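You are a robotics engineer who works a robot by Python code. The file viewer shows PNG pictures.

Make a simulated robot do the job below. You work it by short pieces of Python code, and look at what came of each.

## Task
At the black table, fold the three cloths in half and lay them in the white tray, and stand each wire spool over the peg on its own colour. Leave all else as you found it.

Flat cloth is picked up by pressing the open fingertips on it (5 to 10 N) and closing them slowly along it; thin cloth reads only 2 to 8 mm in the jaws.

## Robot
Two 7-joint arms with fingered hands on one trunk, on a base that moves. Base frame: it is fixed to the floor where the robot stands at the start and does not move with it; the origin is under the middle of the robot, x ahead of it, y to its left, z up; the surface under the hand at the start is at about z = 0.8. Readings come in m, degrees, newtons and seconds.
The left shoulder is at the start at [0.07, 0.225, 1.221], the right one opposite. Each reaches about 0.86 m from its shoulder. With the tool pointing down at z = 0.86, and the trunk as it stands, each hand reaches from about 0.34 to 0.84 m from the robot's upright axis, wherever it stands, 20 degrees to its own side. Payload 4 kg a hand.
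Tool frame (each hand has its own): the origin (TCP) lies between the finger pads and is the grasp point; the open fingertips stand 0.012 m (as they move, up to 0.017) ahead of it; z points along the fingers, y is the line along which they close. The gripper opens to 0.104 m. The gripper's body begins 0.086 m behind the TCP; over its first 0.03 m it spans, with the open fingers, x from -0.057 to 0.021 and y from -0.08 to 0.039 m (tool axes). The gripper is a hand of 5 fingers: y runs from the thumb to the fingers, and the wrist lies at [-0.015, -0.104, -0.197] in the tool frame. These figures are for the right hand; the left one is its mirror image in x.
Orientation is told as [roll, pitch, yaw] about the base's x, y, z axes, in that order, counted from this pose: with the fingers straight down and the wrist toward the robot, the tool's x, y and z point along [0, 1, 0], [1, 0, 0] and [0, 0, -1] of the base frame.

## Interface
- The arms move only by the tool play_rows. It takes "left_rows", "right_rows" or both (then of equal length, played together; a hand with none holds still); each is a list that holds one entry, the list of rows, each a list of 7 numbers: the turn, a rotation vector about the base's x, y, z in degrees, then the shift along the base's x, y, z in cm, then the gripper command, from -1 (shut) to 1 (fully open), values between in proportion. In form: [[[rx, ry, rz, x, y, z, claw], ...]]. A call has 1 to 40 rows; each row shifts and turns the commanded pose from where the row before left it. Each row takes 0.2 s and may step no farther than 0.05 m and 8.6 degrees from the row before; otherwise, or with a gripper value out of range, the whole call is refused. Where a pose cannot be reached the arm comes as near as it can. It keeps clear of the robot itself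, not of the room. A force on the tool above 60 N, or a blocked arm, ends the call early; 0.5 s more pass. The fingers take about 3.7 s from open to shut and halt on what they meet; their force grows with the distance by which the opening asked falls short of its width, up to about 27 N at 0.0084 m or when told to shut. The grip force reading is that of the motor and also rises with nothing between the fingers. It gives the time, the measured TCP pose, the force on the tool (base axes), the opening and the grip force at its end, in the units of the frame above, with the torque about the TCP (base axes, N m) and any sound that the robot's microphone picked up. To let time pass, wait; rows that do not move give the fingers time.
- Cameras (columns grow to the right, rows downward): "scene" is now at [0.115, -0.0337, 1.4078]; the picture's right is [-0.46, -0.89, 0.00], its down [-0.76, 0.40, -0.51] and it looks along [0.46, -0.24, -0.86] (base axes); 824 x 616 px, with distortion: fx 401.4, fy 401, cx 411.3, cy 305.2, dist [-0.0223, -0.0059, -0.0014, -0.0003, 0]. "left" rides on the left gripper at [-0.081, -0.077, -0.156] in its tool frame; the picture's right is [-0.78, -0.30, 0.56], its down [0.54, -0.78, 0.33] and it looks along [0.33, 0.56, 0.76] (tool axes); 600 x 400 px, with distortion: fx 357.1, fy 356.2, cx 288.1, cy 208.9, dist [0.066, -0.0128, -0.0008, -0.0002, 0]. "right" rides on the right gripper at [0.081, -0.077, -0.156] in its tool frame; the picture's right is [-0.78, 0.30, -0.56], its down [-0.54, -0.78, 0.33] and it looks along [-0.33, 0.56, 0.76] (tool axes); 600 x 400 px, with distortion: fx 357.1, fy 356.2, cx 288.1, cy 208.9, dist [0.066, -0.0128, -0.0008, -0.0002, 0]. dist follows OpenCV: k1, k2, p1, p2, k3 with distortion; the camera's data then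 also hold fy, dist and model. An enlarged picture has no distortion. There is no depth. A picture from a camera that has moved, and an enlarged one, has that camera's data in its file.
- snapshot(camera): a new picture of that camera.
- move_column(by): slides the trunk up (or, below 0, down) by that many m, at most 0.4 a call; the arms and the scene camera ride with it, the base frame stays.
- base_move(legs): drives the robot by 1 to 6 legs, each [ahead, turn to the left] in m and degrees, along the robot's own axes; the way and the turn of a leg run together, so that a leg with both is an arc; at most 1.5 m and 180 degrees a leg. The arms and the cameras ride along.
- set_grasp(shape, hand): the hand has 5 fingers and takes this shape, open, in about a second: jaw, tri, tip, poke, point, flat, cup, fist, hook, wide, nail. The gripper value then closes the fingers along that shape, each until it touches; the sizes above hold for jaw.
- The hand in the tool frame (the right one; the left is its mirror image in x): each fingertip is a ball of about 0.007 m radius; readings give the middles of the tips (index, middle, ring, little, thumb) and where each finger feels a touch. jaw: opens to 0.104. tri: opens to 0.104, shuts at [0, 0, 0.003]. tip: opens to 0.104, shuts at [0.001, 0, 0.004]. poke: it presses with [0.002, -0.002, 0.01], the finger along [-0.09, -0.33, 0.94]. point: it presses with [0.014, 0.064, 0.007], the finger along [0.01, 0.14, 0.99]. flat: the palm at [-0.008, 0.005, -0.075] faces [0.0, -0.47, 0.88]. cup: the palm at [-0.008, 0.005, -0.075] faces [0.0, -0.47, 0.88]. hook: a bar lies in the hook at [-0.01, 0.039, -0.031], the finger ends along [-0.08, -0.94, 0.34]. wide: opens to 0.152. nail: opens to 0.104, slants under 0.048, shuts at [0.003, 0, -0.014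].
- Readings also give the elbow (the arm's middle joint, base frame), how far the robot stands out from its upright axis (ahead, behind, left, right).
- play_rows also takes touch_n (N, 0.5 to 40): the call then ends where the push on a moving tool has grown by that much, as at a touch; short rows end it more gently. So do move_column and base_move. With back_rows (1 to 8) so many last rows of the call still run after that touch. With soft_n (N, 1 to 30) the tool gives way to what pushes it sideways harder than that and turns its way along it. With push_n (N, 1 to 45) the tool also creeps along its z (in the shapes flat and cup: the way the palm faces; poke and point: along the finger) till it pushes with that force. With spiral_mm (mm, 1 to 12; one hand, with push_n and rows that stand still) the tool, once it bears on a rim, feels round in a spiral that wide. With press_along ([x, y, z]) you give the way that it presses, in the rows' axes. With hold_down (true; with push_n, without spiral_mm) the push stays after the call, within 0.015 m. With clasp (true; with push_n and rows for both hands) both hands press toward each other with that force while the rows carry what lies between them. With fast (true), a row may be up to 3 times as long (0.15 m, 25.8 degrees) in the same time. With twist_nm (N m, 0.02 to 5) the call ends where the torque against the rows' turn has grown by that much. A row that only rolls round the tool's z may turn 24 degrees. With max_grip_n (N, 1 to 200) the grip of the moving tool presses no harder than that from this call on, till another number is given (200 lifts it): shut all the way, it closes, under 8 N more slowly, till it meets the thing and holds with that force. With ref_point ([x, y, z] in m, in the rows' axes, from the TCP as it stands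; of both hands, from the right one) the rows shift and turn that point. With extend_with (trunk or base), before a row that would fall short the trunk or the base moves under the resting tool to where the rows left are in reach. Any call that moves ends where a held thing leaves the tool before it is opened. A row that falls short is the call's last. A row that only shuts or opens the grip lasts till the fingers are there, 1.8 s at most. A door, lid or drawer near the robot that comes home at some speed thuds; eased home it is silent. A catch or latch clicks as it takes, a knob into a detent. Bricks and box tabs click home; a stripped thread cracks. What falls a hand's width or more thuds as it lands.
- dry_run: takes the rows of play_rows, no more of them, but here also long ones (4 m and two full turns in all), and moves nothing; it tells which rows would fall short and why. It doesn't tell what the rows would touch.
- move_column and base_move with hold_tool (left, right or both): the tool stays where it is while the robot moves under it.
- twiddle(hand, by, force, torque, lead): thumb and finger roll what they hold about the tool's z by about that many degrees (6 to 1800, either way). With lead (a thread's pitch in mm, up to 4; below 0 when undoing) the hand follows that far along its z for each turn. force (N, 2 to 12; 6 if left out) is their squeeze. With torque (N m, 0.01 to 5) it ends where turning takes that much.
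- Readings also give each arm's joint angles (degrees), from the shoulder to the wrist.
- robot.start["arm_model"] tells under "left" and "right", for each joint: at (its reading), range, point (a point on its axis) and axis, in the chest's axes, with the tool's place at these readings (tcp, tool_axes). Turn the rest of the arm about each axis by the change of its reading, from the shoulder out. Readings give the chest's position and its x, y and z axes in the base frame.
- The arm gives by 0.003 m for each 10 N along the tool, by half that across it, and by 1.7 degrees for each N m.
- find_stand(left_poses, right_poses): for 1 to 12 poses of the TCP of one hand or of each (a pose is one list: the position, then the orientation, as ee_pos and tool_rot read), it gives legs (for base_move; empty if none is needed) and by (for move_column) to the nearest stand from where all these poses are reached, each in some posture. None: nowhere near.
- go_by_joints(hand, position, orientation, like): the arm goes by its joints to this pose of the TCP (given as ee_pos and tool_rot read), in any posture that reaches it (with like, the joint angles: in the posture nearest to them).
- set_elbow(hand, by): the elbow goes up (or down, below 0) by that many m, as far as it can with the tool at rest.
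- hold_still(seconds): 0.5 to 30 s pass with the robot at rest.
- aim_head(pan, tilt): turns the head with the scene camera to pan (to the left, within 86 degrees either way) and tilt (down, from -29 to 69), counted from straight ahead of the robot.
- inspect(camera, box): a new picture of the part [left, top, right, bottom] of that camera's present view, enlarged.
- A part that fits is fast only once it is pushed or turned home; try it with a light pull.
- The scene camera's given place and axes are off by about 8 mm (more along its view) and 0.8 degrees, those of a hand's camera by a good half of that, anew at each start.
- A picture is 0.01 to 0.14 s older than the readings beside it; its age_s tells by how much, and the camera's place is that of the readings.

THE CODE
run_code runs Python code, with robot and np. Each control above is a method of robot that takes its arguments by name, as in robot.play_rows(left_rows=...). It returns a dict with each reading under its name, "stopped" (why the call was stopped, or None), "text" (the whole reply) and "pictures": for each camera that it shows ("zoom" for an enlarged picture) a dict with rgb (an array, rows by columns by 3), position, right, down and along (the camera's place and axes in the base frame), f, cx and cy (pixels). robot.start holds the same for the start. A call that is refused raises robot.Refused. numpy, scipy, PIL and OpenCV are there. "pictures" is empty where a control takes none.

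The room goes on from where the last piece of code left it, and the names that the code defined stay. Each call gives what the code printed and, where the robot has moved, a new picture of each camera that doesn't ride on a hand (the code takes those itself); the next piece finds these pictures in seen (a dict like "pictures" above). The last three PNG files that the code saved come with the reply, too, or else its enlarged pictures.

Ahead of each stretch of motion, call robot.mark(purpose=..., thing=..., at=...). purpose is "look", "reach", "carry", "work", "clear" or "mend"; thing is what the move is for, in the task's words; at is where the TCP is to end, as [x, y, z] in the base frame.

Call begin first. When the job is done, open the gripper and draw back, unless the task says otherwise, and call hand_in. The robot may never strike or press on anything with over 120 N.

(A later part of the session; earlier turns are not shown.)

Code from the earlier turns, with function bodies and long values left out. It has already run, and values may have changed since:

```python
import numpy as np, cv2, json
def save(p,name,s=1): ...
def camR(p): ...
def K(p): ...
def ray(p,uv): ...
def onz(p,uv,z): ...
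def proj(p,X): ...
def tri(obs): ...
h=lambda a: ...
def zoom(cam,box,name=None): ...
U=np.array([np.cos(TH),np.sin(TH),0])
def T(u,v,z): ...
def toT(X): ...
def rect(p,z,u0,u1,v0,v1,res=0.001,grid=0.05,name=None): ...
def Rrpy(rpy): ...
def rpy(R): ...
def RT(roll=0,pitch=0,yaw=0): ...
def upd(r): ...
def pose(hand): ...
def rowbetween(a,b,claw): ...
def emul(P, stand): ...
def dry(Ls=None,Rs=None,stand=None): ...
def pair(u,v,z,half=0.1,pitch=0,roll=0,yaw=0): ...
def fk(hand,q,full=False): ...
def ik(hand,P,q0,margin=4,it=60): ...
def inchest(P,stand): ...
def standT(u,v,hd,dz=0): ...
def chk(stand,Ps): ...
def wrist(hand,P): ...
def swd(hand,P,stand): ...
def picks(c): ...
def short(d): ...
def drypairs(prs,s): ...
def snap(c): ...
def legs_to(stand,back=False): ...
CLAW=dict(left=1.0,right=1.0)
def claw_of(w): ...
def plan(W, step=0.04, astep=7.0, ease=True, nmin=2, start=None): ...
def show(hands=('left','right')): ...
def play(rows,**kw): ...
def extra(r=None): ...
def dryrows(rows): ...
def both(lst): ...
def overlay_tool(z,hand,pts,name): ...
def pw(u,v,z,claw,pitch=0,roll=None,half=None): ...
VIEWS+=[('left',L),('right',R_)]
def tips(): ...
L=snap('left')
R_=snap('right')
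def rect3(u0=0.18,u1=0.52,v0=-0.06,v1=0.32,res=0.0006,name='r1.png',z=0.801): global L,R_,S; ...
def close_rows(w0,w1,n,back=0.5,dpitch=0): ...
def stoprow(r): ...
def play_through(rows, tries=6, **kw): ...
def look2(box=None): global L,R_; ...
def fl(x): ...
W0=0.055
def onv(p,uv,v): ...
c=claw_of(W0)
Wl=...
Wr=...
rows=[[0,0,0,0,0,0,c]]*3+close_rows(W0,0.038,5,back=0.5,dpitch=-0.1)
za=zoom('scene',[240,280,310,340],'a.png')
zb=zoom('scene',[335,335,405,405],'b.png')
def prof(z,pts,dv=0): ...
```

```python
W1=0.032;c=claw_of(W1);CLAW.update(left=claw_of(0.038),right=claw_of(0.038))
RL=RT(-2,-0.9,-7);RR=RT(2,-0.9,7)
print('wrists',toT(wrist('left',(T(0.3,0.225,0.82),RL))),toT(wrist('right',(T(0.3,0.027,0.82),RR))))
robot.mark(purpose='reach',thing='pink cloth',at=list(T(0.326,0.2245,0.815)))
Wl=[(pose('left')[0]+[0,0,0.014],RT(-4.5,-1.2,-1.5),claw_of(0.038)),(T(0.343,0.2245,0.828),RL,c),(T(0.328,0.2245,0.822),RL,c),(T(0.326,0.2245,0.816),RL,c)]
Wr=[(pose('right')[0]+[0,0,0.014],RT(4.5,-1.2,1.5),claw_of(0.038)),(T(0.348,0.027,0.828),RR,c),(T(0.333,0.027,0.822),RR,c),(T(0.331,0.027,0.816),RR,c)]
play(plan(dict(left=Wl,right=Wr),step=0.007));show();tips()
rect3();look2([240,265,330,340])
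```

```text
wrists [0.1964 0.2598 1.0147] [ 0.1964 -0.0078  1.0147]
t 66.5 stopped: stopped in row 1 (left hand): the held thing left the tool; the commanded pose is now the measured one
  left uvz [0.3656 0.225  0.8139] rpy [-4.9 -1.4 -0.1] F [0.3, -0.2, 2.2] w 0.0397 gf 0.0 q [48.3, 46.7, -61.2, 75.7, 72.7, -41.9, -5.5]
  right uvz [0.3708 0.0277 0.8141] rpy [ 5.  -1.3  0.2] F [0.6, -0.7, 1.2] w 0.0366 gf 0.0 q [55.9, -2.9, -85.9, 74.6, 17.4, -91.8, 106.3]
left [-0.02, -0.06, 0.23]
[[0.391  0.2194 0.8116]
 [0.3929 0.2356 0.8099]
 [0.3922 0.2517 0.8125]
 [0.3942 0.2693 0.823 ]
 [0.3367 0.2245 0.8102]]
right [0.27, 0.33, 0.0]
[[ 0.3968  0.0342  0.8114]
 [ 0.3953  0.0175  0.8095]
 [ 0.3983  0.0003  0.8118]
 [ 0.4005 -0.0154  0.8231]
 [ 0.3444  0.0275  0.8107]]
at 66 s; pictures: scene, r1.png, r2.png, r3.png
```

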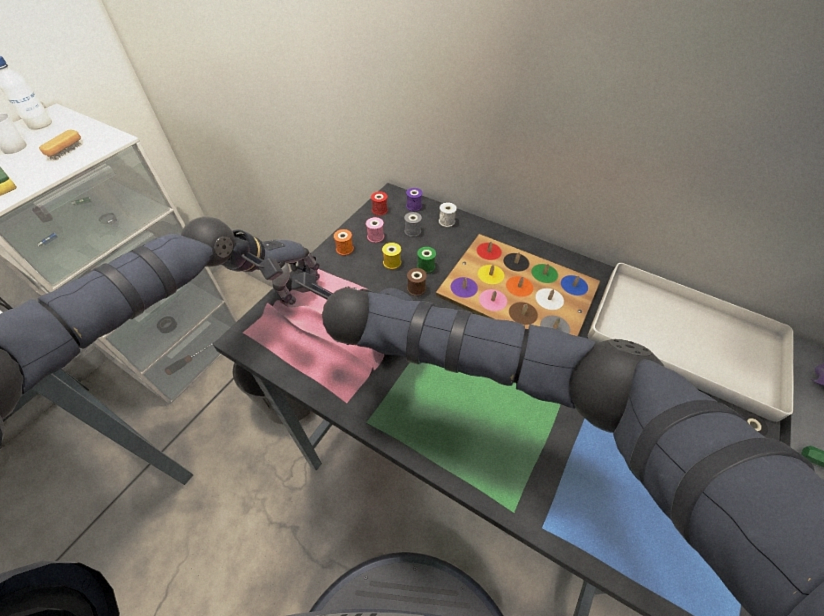

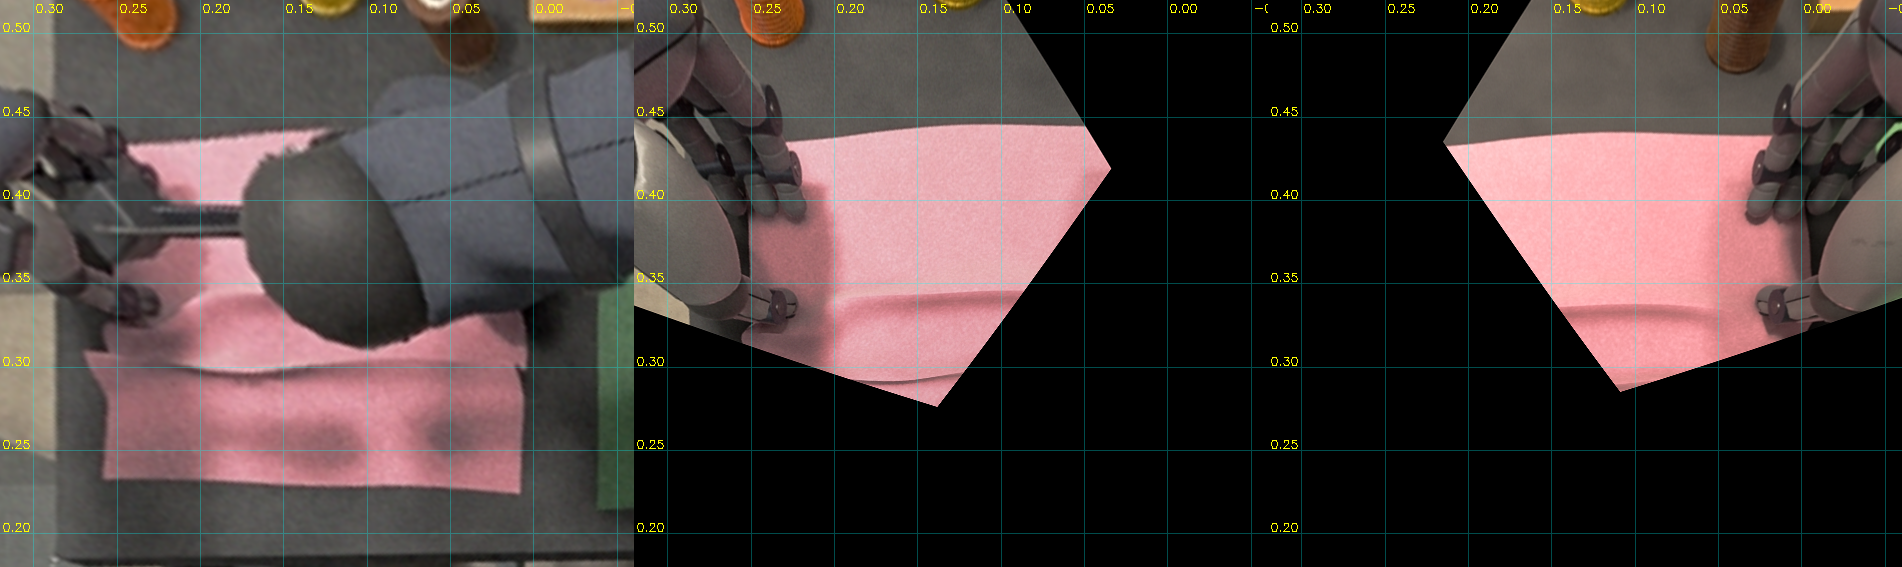

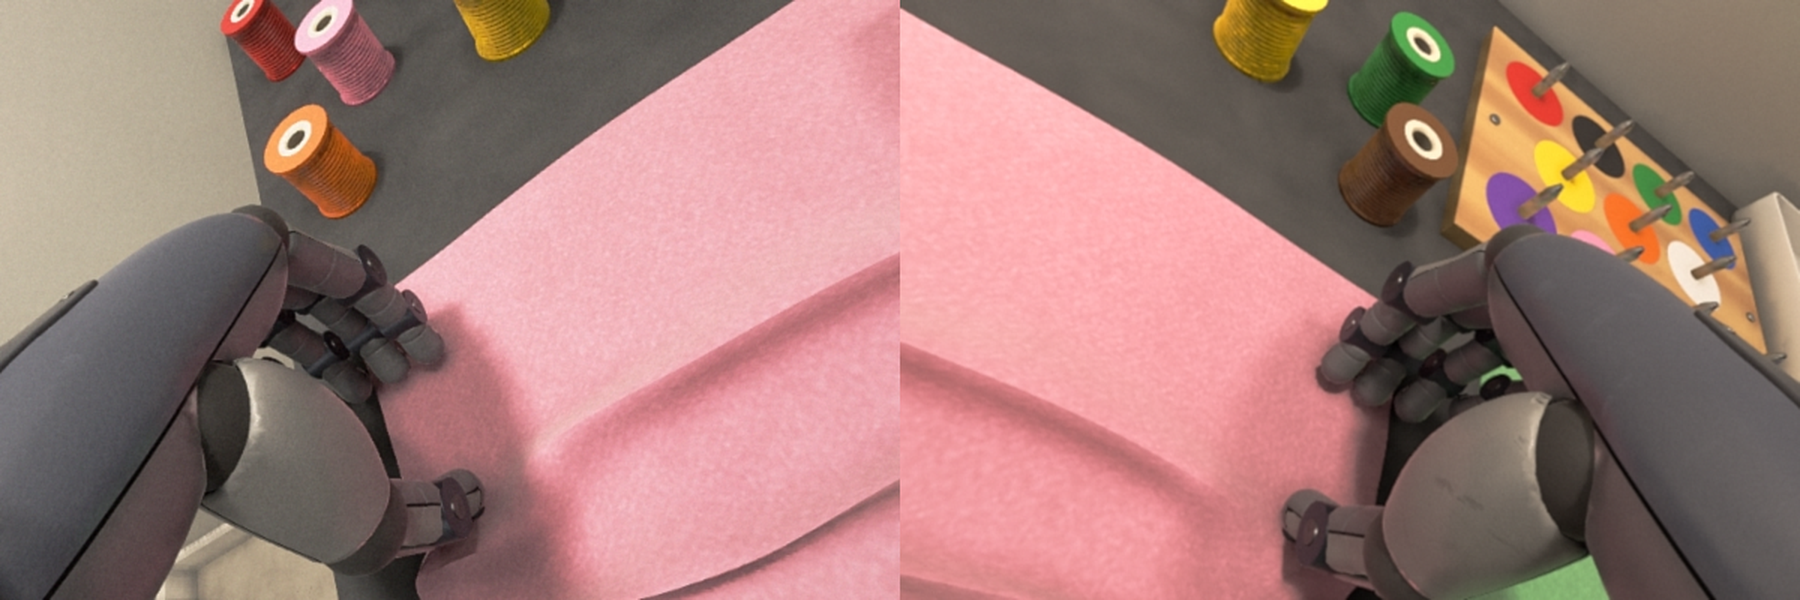

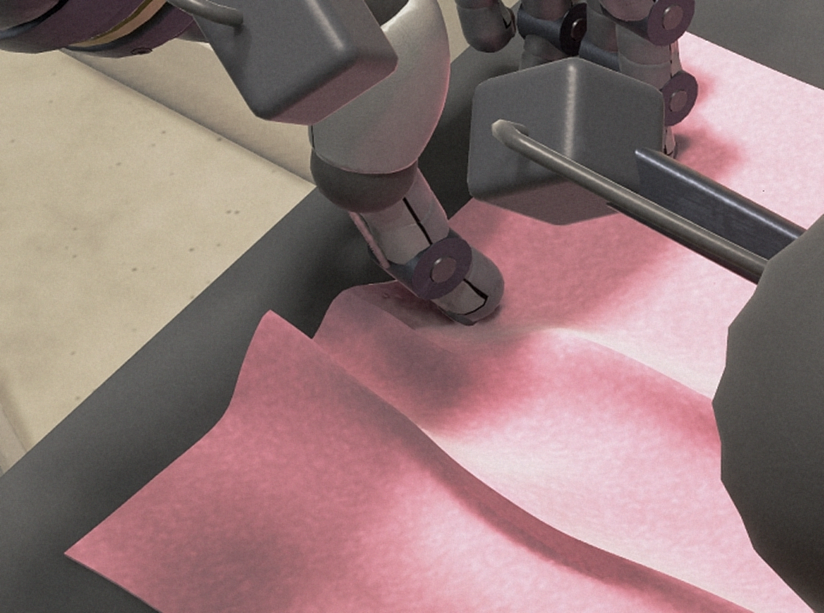

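```python
CLAW.update(left=claw_of(0.039),right=claw_of(0.037))
def go(W,tries=4,**kw):
    # plays waypoints; after a stop caused by the tips leaving the cloth it goes on from the measured pose
    pk={k:kw.pop(k) for k in('step','astep','ease') if k in kw}
    rows=plan(W,**pk);r=play(rows,**kw)
    while r['stopped'] and 'left the tool' in r['stopped'] and tries>0 and (stoprow(r) or 99)<=3:
        print('again',r['stopped'][:30]);tries-=1
        for hd in W: CLAW[hd]=rows[hd][stoprow(r)-1][6]
        rows=plan(W,**pk);r=play(rows,**kw)
    return r
Wl[0]=(pose('left')[0]+[0,0,0.013],Wl[0][1],claw_of(0.039));Wr[0]=(pose('right')[0]+[0,0,0.013],Wr[0][1],claw_of(0.037))
go(dict(left=Wl,right=Wr),step=0.007);show();tips()
rect3();look2([240,265,330,340])
```

```text
t 69.1 stopped: None
  left uvz [0.3259 0.2247 0.8163] rpy [-1.9 -0.8 -7. ] F [0.4, -1.0, 0.2] w 0.0335 gf 0.2 q [45.5, 52.8, -60.8, 82.9, 75.4, -42.1, -12.4]
  right uvz [0.331  0.0275 0.8163] rpy [ 2.  -1.2  6.8] F [1.0, -1.0, 1.1] w 0.0322 gf 0.1 q [55.1, -4.1, -87.8, 78.9, 17.3, -94.6, 102.7]
left [0.16, 0.06, 0.33]
[[0.3481 0.2158 0.8122]
 [0.3512 0.2324 0.812 ]
 [0.3531 0.2488 0.816 ]
 [0.357  0.2643 0.8269]
 [0.3006 0.2278 0.8124]]
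right [0.38, 0.22, 0.23]
[[ 0.3521  0.0355  0.8133]
 [ 0.3552  0.0196  0.8123]
 [ 0.3567  0.002   0.8151]
 [ 0.3613 -0.0129  0.827 ]
 [ 0.3062  0.0254  0.8136]]
at 69 s; pictures: scene, r1.png, r2.png, r3.png
```

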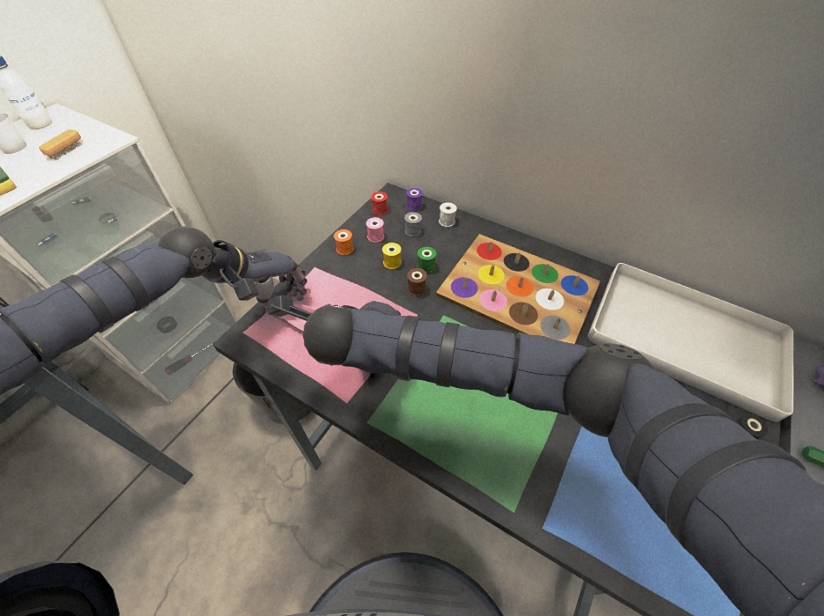

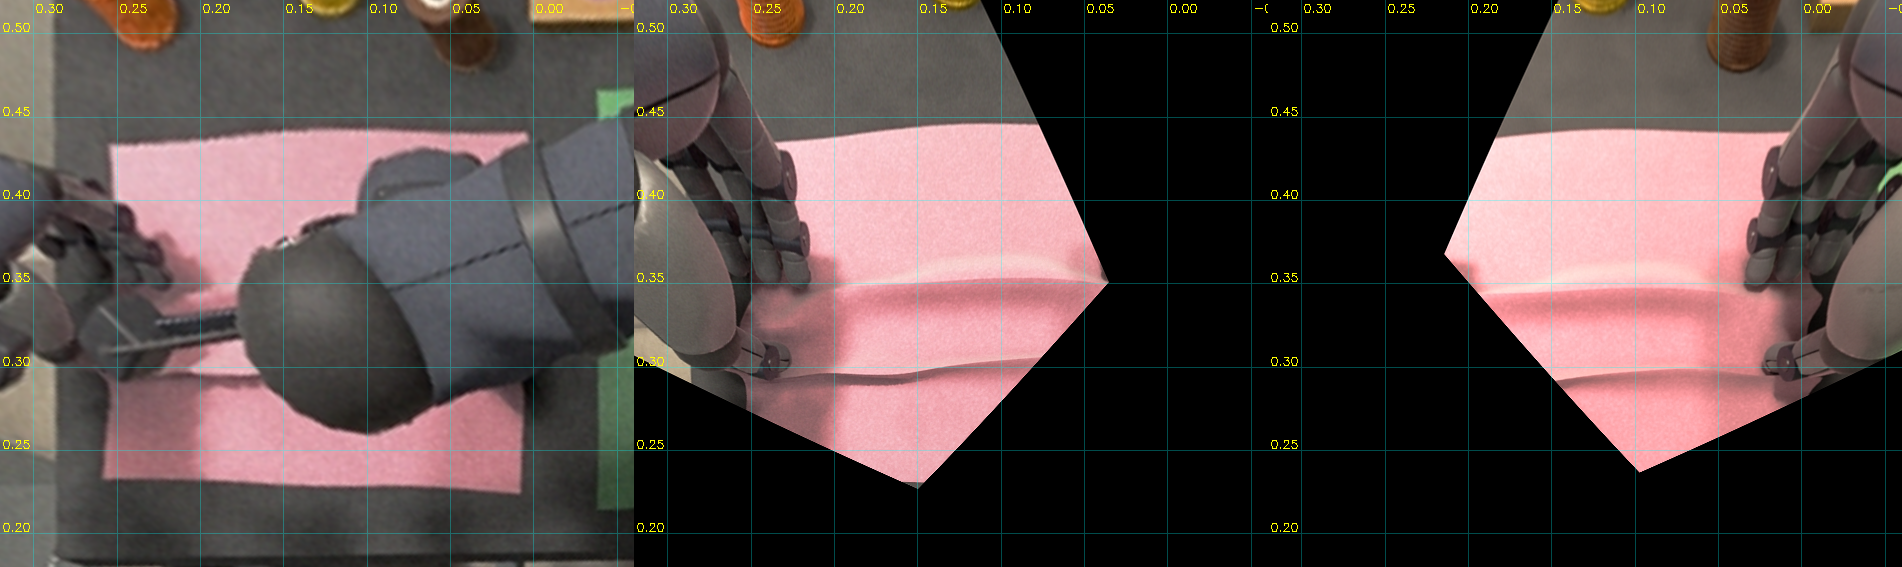

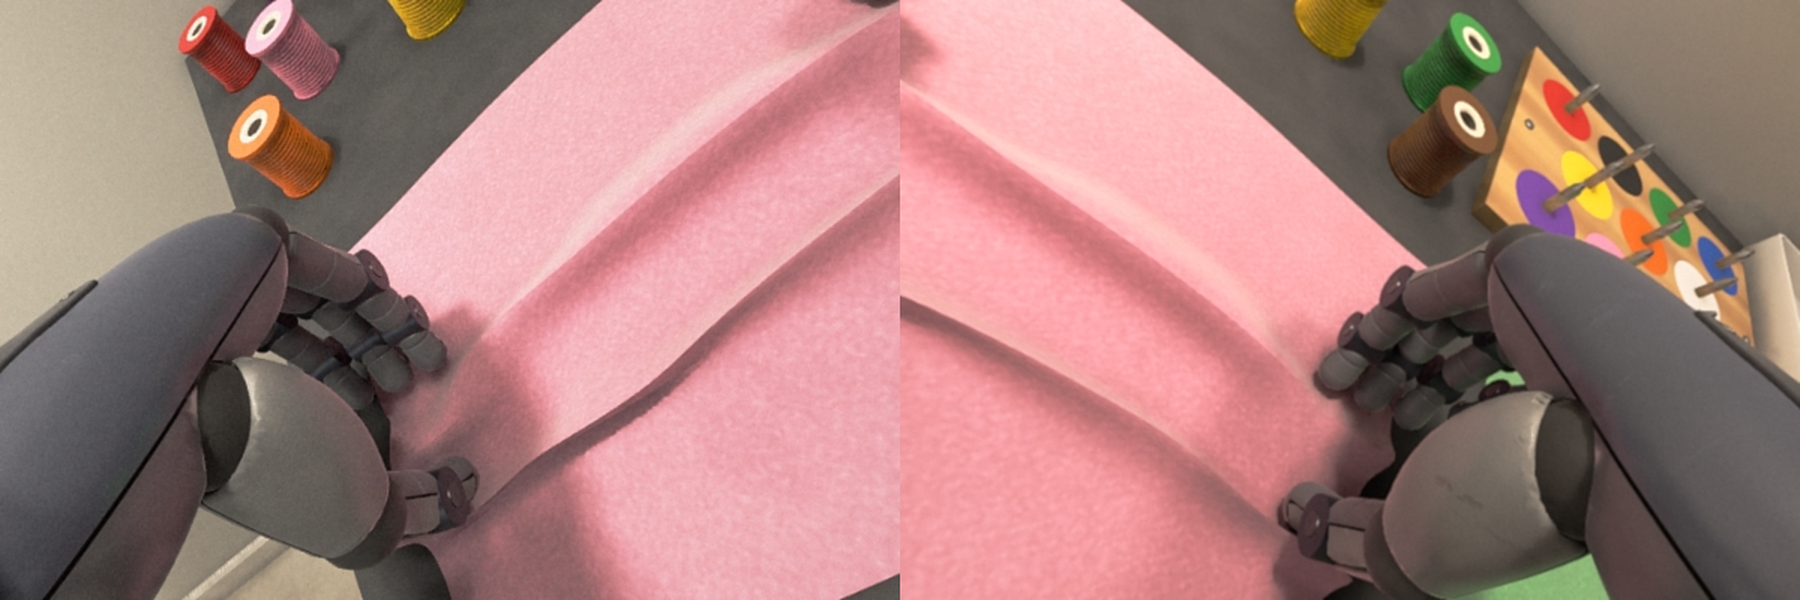

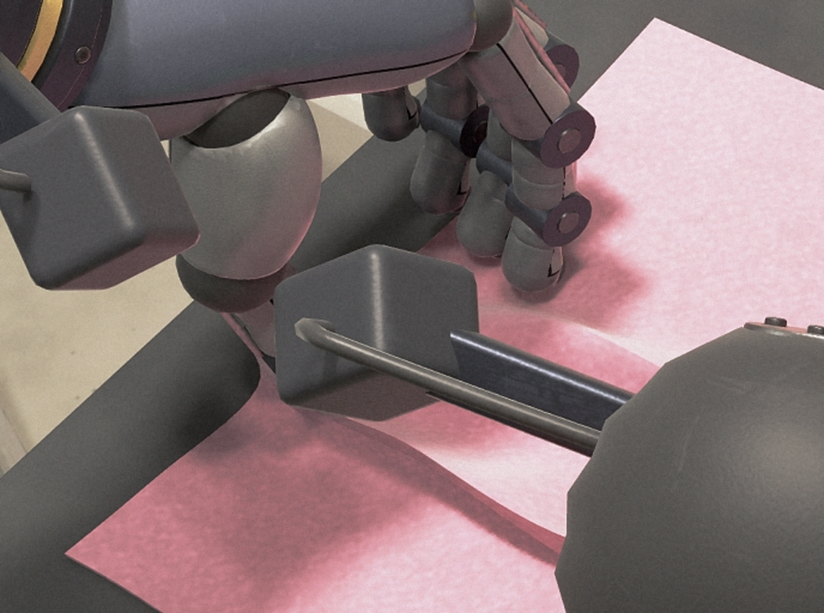

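```python
robot.mark(purpose='work',thing='pink cloth',at=list(T(0.313,0.225,0.812)))
c=claw_of(W1)
rows=[[0,0,0,0,0,-0.1,c]]+[[0,0,0,0,0,0,c]]*2+close_rows(W1,0.016,5,back=0.55,dpitch=0)
r=play_through(dict(left=rows,right=rows),push_n=4);show();tips()
rect3();look2([240,265,330,340])
```

```text
t 71.2 stopped: None
  left uvz [0.32   0.2239 0.8119] rpy [-1.8 -1.1 -7. ] F [3.4, 0.8, 5.3] w 0.0133 gf 3.8 q [44.3, 53.6, -60.7, 83.7, 75.3, -40.8, -12.5]
  right uvz [0.3237 0.0267 0.8125] rpy [ 2.  -1.4  6.8] F [1.6, -1.5, 4.2] w 0.0136 gf 0.0 q [54.3, -4.6, -88.2, 78.9, 16.4, -95.1, 103.4]
left [0.13, -0.02, 0.2]
[[0.3297 0.2167 0.8099]
 [0.3332 0.2337 0.8084]
 [0.3325 0.2498 0.8107]
 [0.336  0.2655 0.8224]
 [0.3138 0.2237 0.8116]]
right [0.23, -0.12, -0.03]
[[ 0.337   0.0344  0.8093]
 [ 0.3399  0.018   0.8085]
 [ 0.3424  0.0003  0.811 ]
 [ 0.3458 -0.0137  0.8228]
 [ 0.3113  0.0252  0.8103]]
at 72 s; pictures: scene, r1.png, r2.png, r3.png
```

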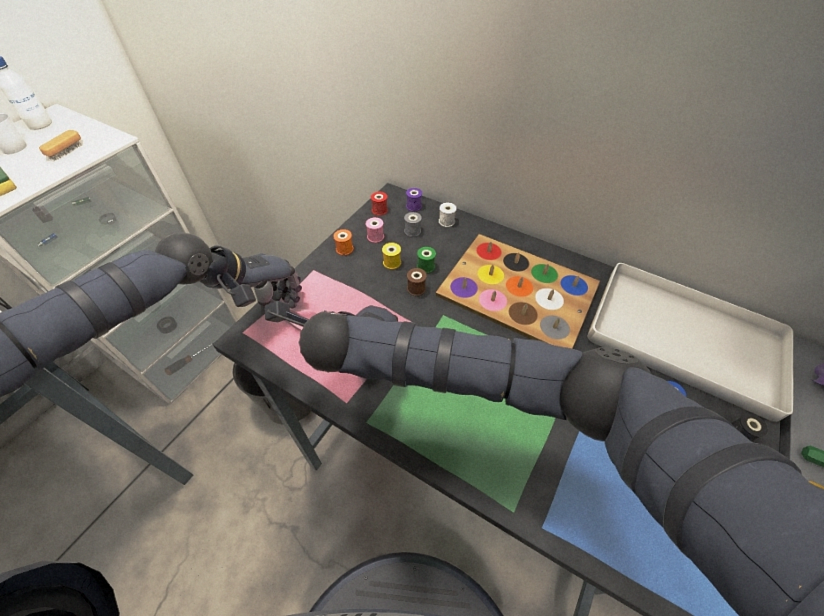

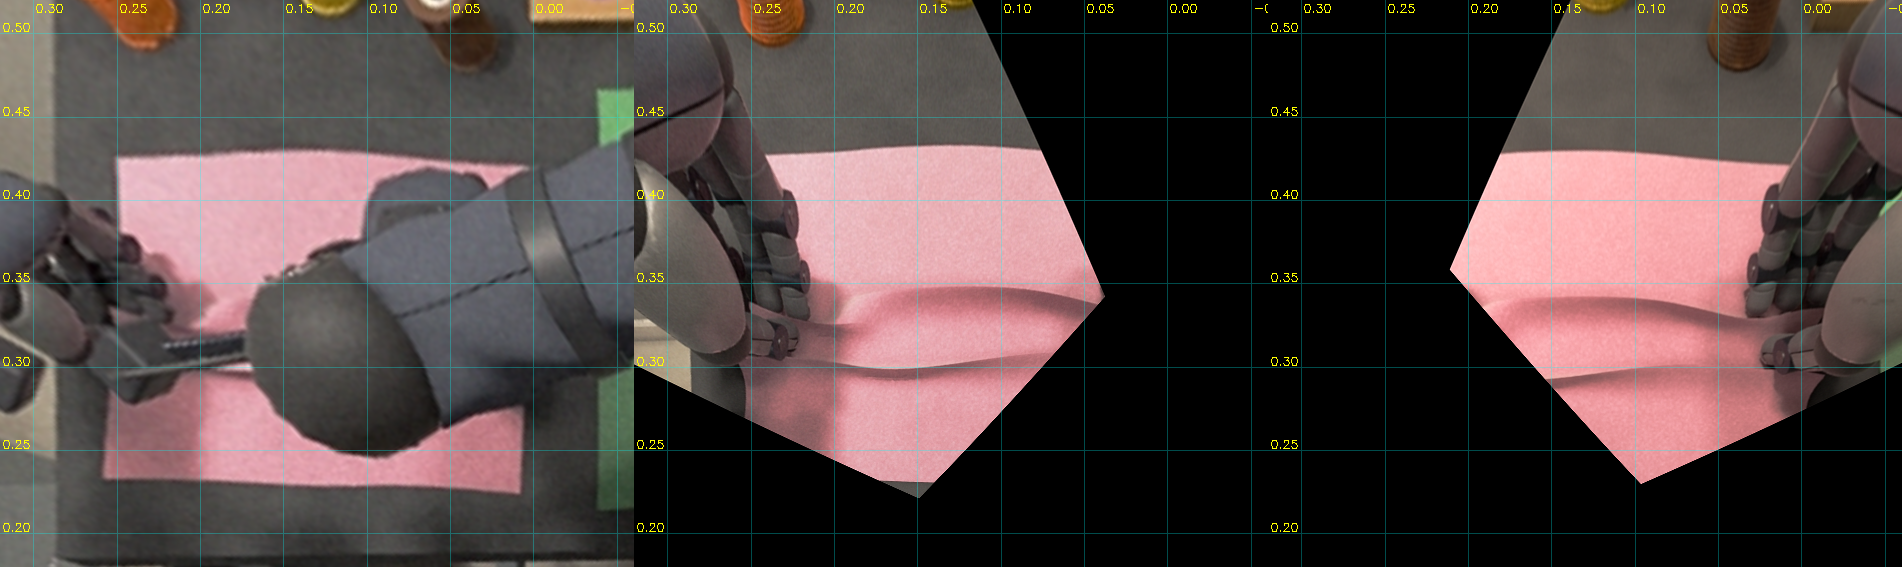

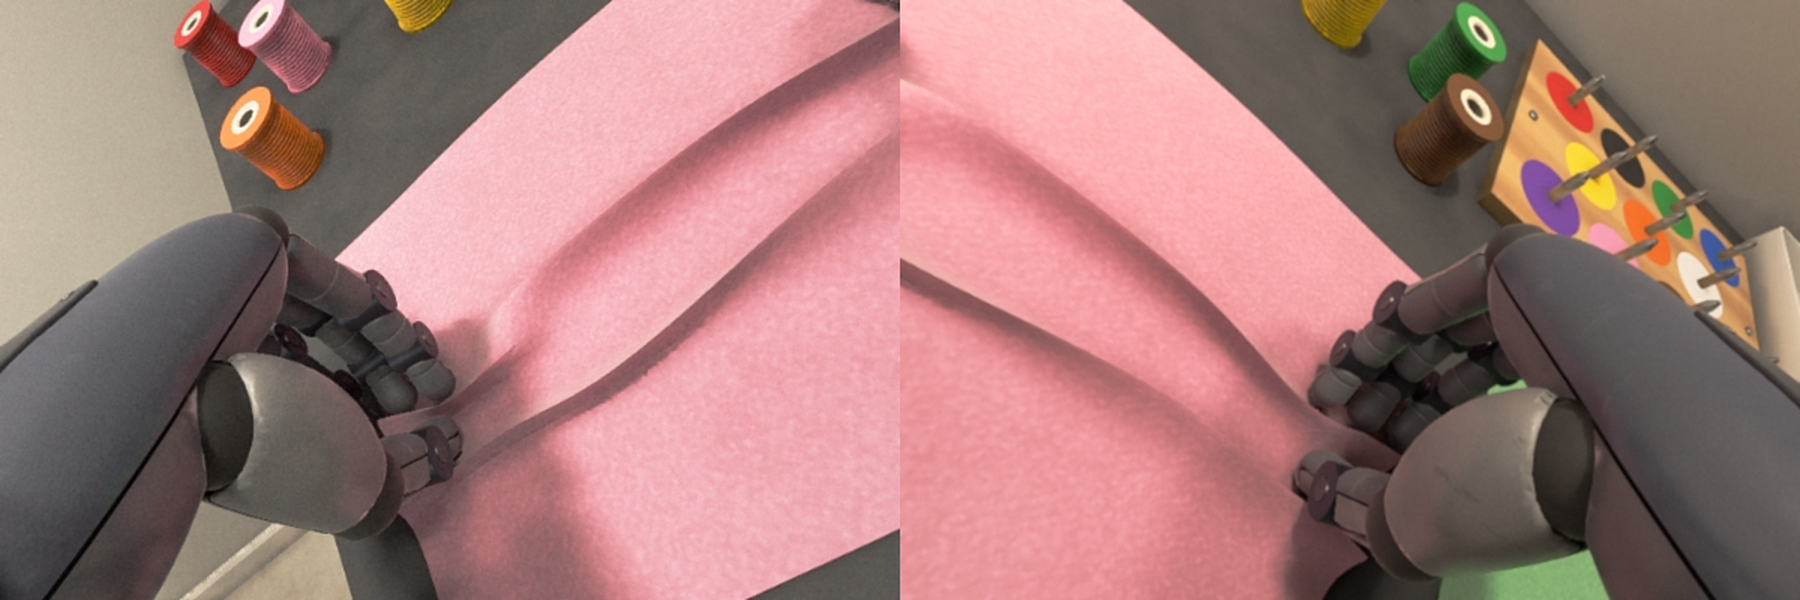

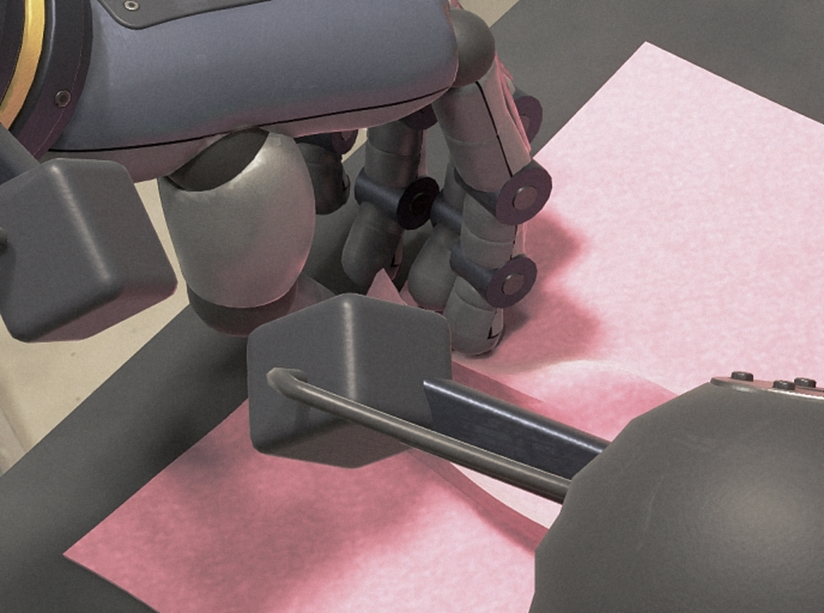

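```python
rows=[fl([0,0,0]+list(-U*0.15)+[claw_of(0.012)]),fl([0,0,0]+list(-U*0.15)+[claw_of(0.008)]),fl([0,0,0]+list(-U*0.1)+[claw_of(0.004)]),[0,0,0,0,0,0,-1],[0,0,0,0,0,0,-1]]
r=play_through(dict(left=rows,right=rows),push_n=5);show();tips()
rect3();look2([240,265,330,340])
```

```text
t 73.4 stopped: None
  left uvz [0.3138 0.2252 0.8115] rpy [-1.9 -1.  -6.8] F [1.0, 0.7, 4.2] w 0.0038 gf 27.3 q [43.8, 54.4, -60.6, 84.4, 75.5, -40.7, -12.4]
  right uvz [0.3196 0.0275 0.8117] rpy [ 2.  -1.5  6.8] F [1.9, 1.1, 6.7] w 0.005 gf 27.2 q [54.0, -4.9, -88.3, 79.0, 16.1, -95.4, 103.7]
left [0.16, 0.07, 0.3]
[[0.3188 0.2112 0.8095]
 [0.3222 0.2343 0.8107]
 [0.3203 0.2511 0.8105]
 [0.325  0.2668 0.8217]
 [0.3124 0.2211 0.8118]]
right [0.04, 0.11, -0.06]
[[ 0.3248  0.041   0.8091]
 [ 0.3309  0.0178  0.8089]
 [ 0.3271  0.0005  0.8103]
 [ 0.3317 -0.0146  0.8223]
 [ 0.3188  0.0283  0.8122]]
at 73 s; pictures: scene, r1.png, r2.png, r3.png
```

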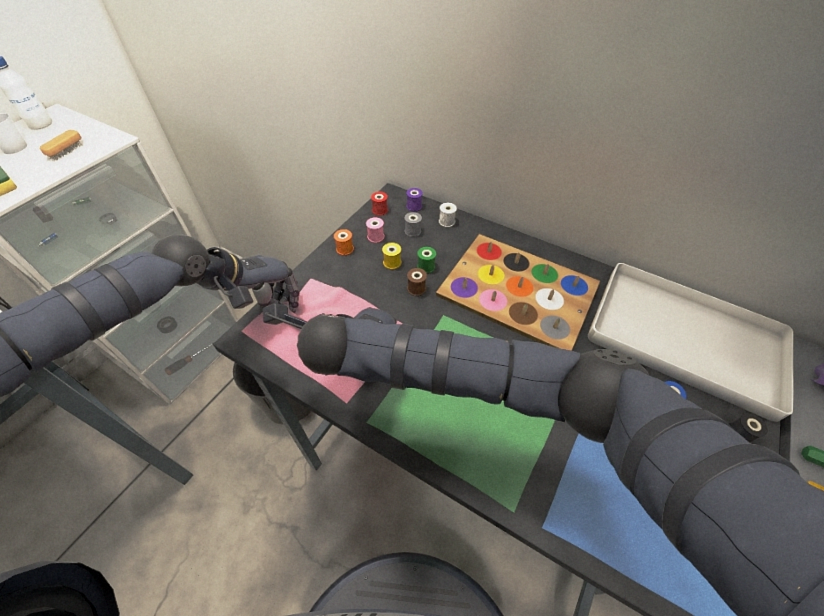

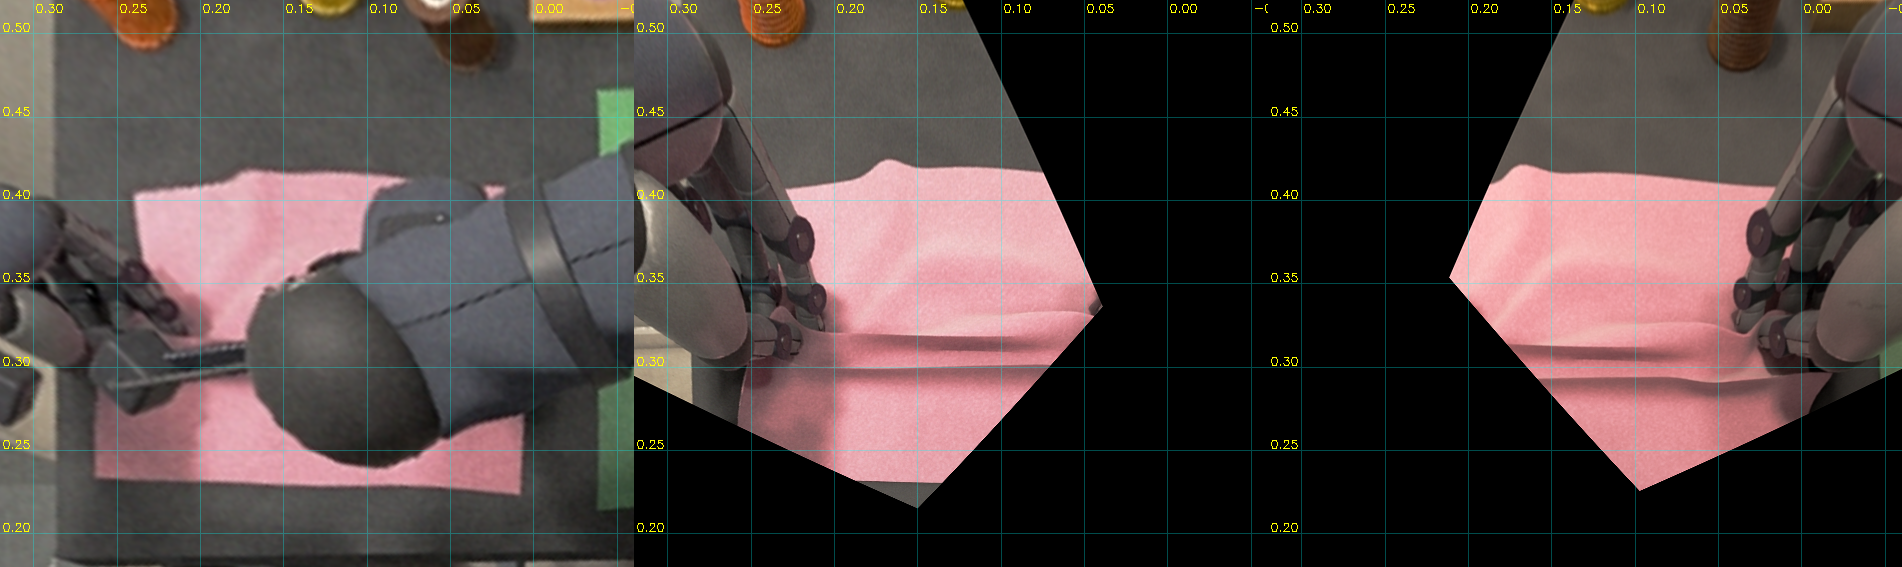

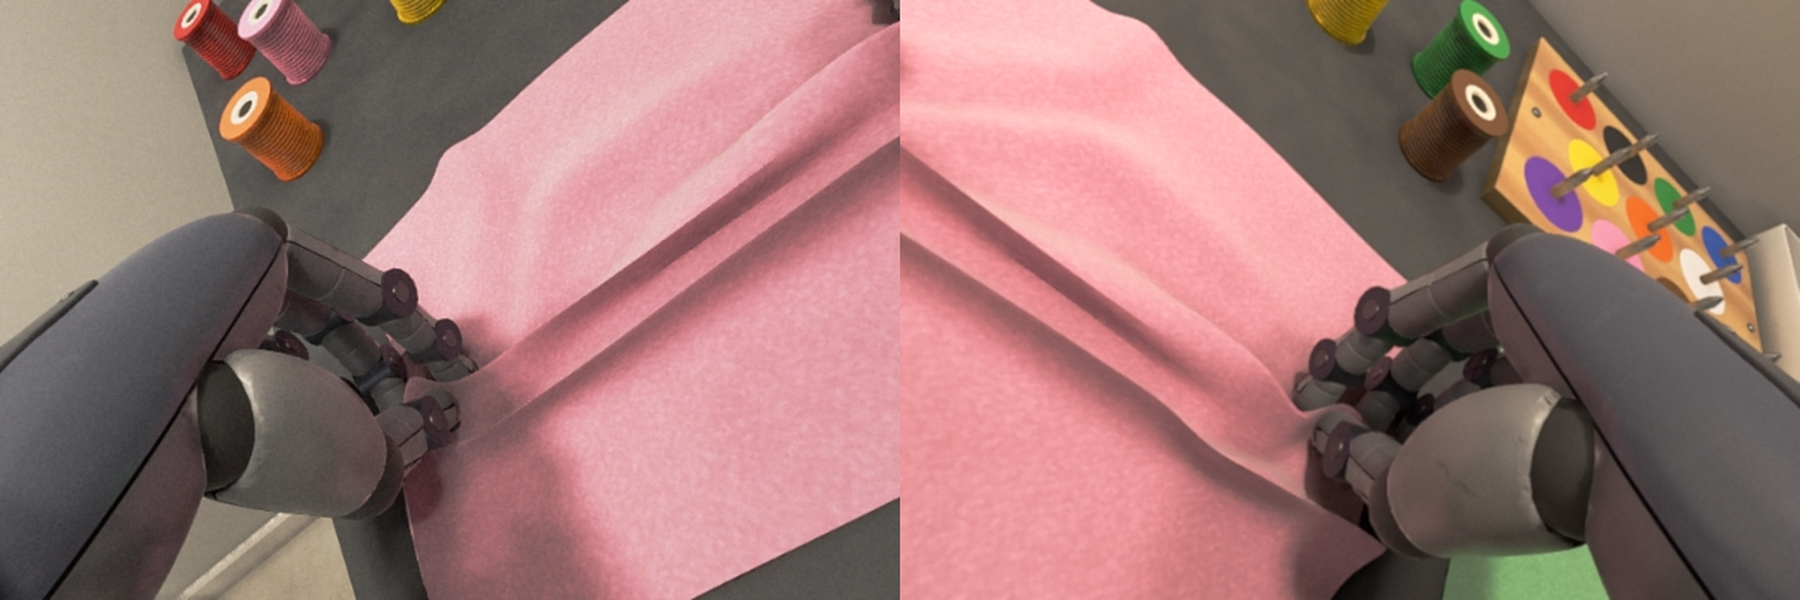

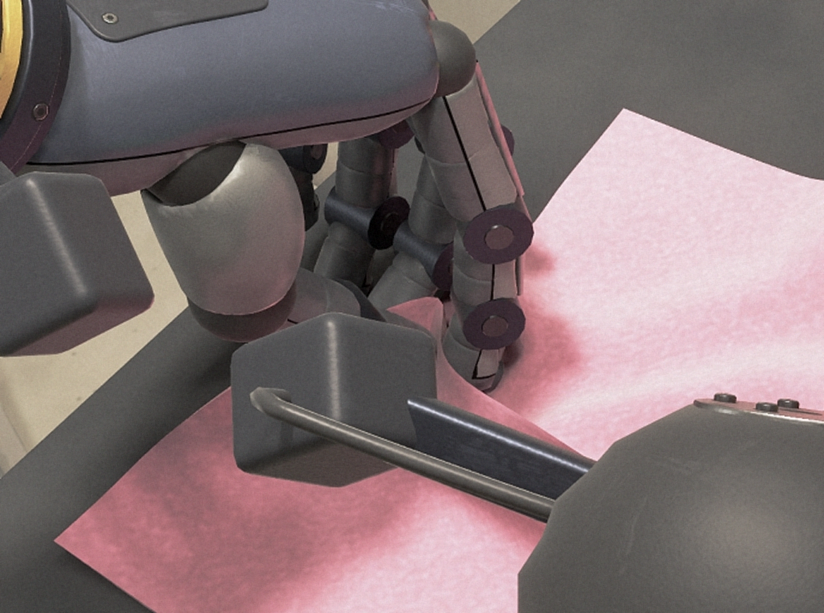

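```python
robot.mark(purpose='work',thing='pink cloth',at=list(T(0.35,0.224,0.965)))
CLAW.update(left=-1,right=-1)
Wl=[(T(0.314,0.2245,0.85),RL,-1),(T(0.325,0.224,0.92),RL,-1),(T(0.35,0.224,0.965),RL,-1)]
Wr=[(T(0.319,0.028,0.85),RR,-1),(T(0.327,0.0285,0.92),RR,-1),(T(0.35,0.0285,0.965),RR,-1)]
rows=plan(dict(left=Wl,right=Wr),step=0.014);print(dryrows(rows))
play(rows,max_grip_n=16);show();extra();tips()
look2([200,200,420,420])
```

```text
{'every row is in reach': ''}
t 76.7 stopped: None
  left uvz [0.3502 0.2226 0.9635] rpy [-2.  -0.8 -7.4] F [-0.7, -2.3, -0.5] w 0.0 gf 15.8 q [59.3, 54.3, -56.3, 89.7, 77.9, -60.0, -5.6]
  right uvz [0.3486 0.0287 0.962 ] rpy [ 2.  -0.4  7.3] F [-0.3, 2.4, 0.2] w 0.0028 gf 15.3 q [79.6, -1.7, -90.0, 88.7, 43.4, -100.4, 107.1]
  * left joints allow a turn about the tool's z of : [100.0, -190.0]
  * right joints allow a turn about the tool's z of : [60.0, -190.0]
left [0.03, 0.01, 0.29]
[[0.3591 0.2139 0.959 ]
 [0.356  0.2334 0.9618]
 [0.356  0.2486 0.9622]
 [0.3579 0.2643 0.9734]
 [0.3493 0.2216 0.9624]]
right [-0.02, 0.06, -0.07]
[[ 0.358   0.0374  0.9588]
 [ 0.3587  0.0193  0.9575]
 [ 0.3548  0.0019  0.9612]
 [ 0.359  -0.0136  0.9726]
 [ 0.3476  0.0273  0.9625]]
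at 78 s; pictures: scene, r2.png, r3.png
```

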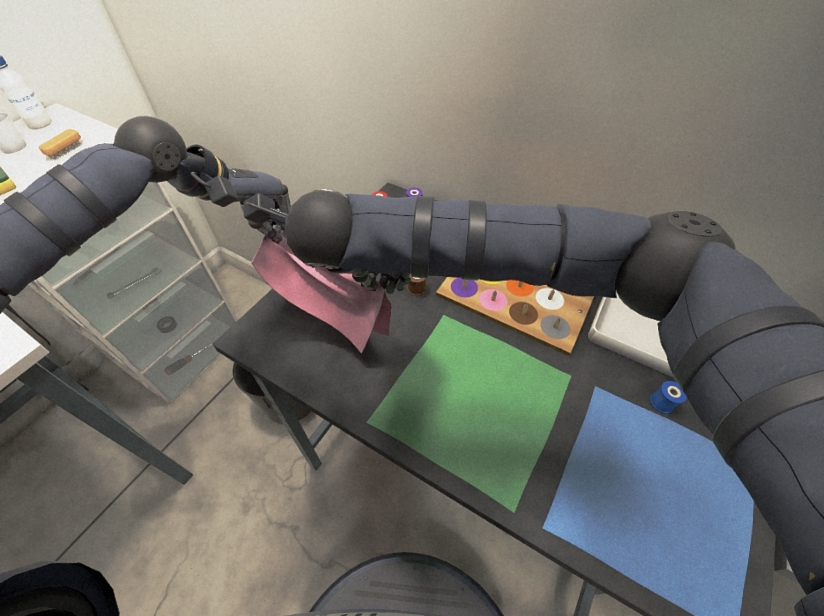

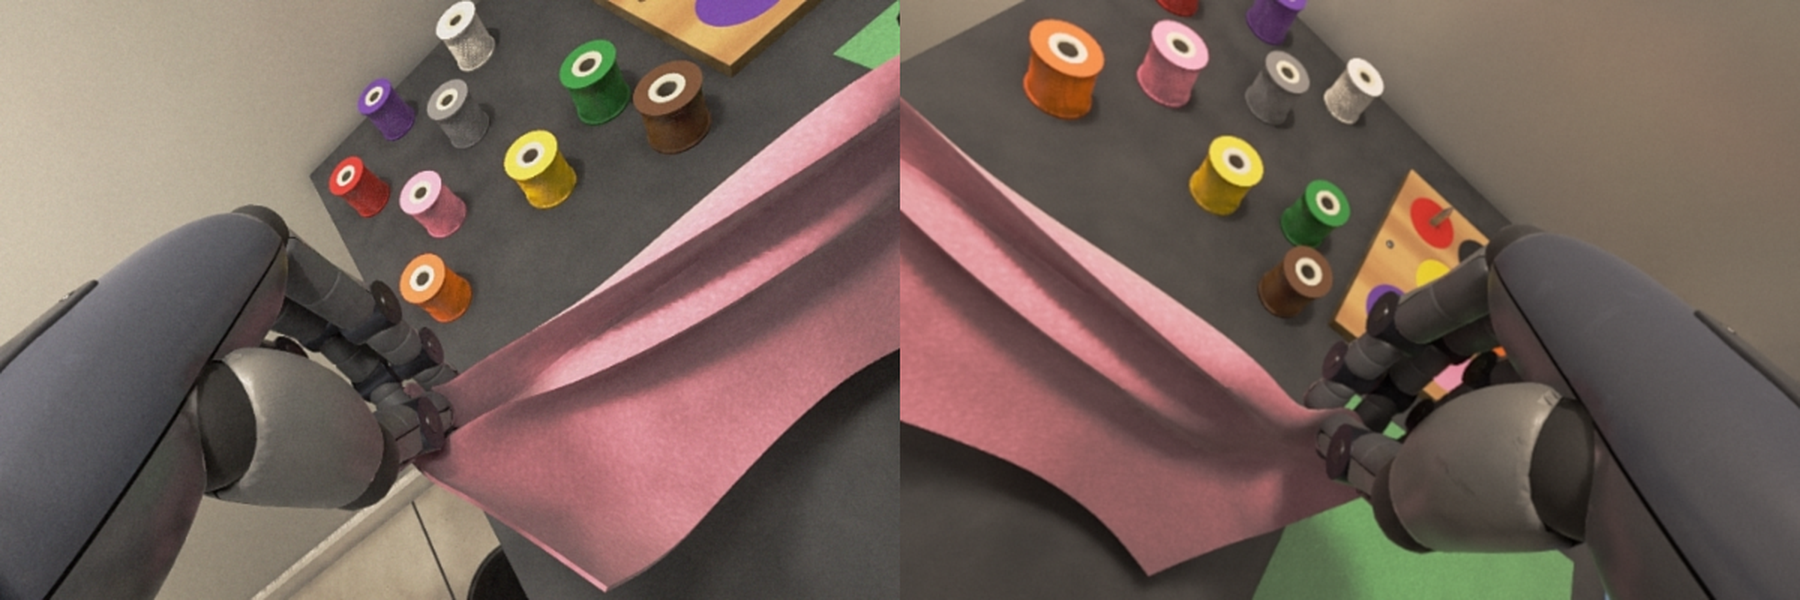

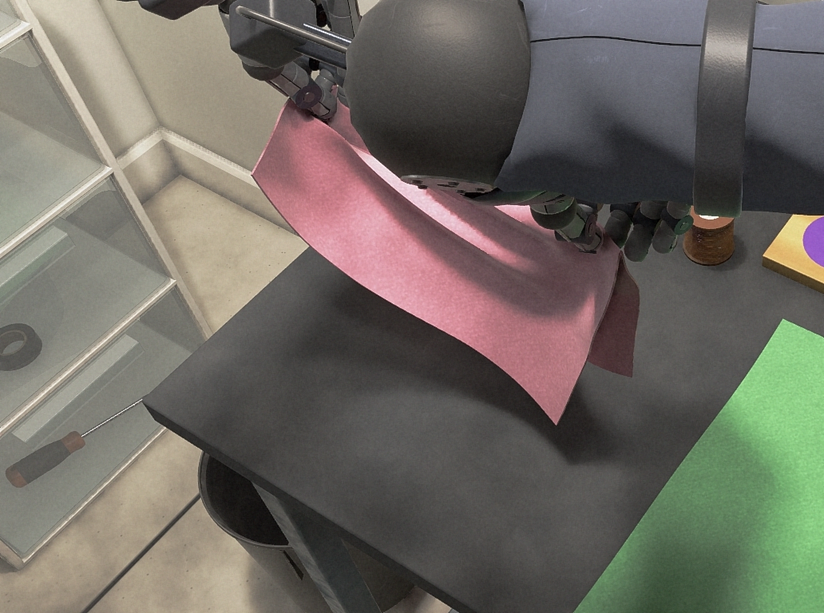

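```python
upd(robot.hold_still(seconds=1.0));show()
look2();VIEWS+=[('left',L),('right',R_)]
zs=zoom('scene',[230,210,410,370],'r3.png')
```

```text
t 78.5 stopped: None
  left uvz [0.3498 0.2227 0.9626] rpy [-2.  -0.8 -7.4] F [-0.5, -2.6, -0.4] w 0.0 gf 16.5 q [59.2, 54.4, -56.4, 89.7, 77.9, -59.9, -5.6]
  right uvz [0.3484 0.0286 0.9617] rpy [ 2.  -0.4  7.3] F [-0.2, 2.6, 0.2] w 0.0028 gf 16.1 q [79.6, -1.7, -90.0, 88.7, 43.4, -100.4, 107.1]
at 79 s; pictures: scene, r2.png, r3.png
```

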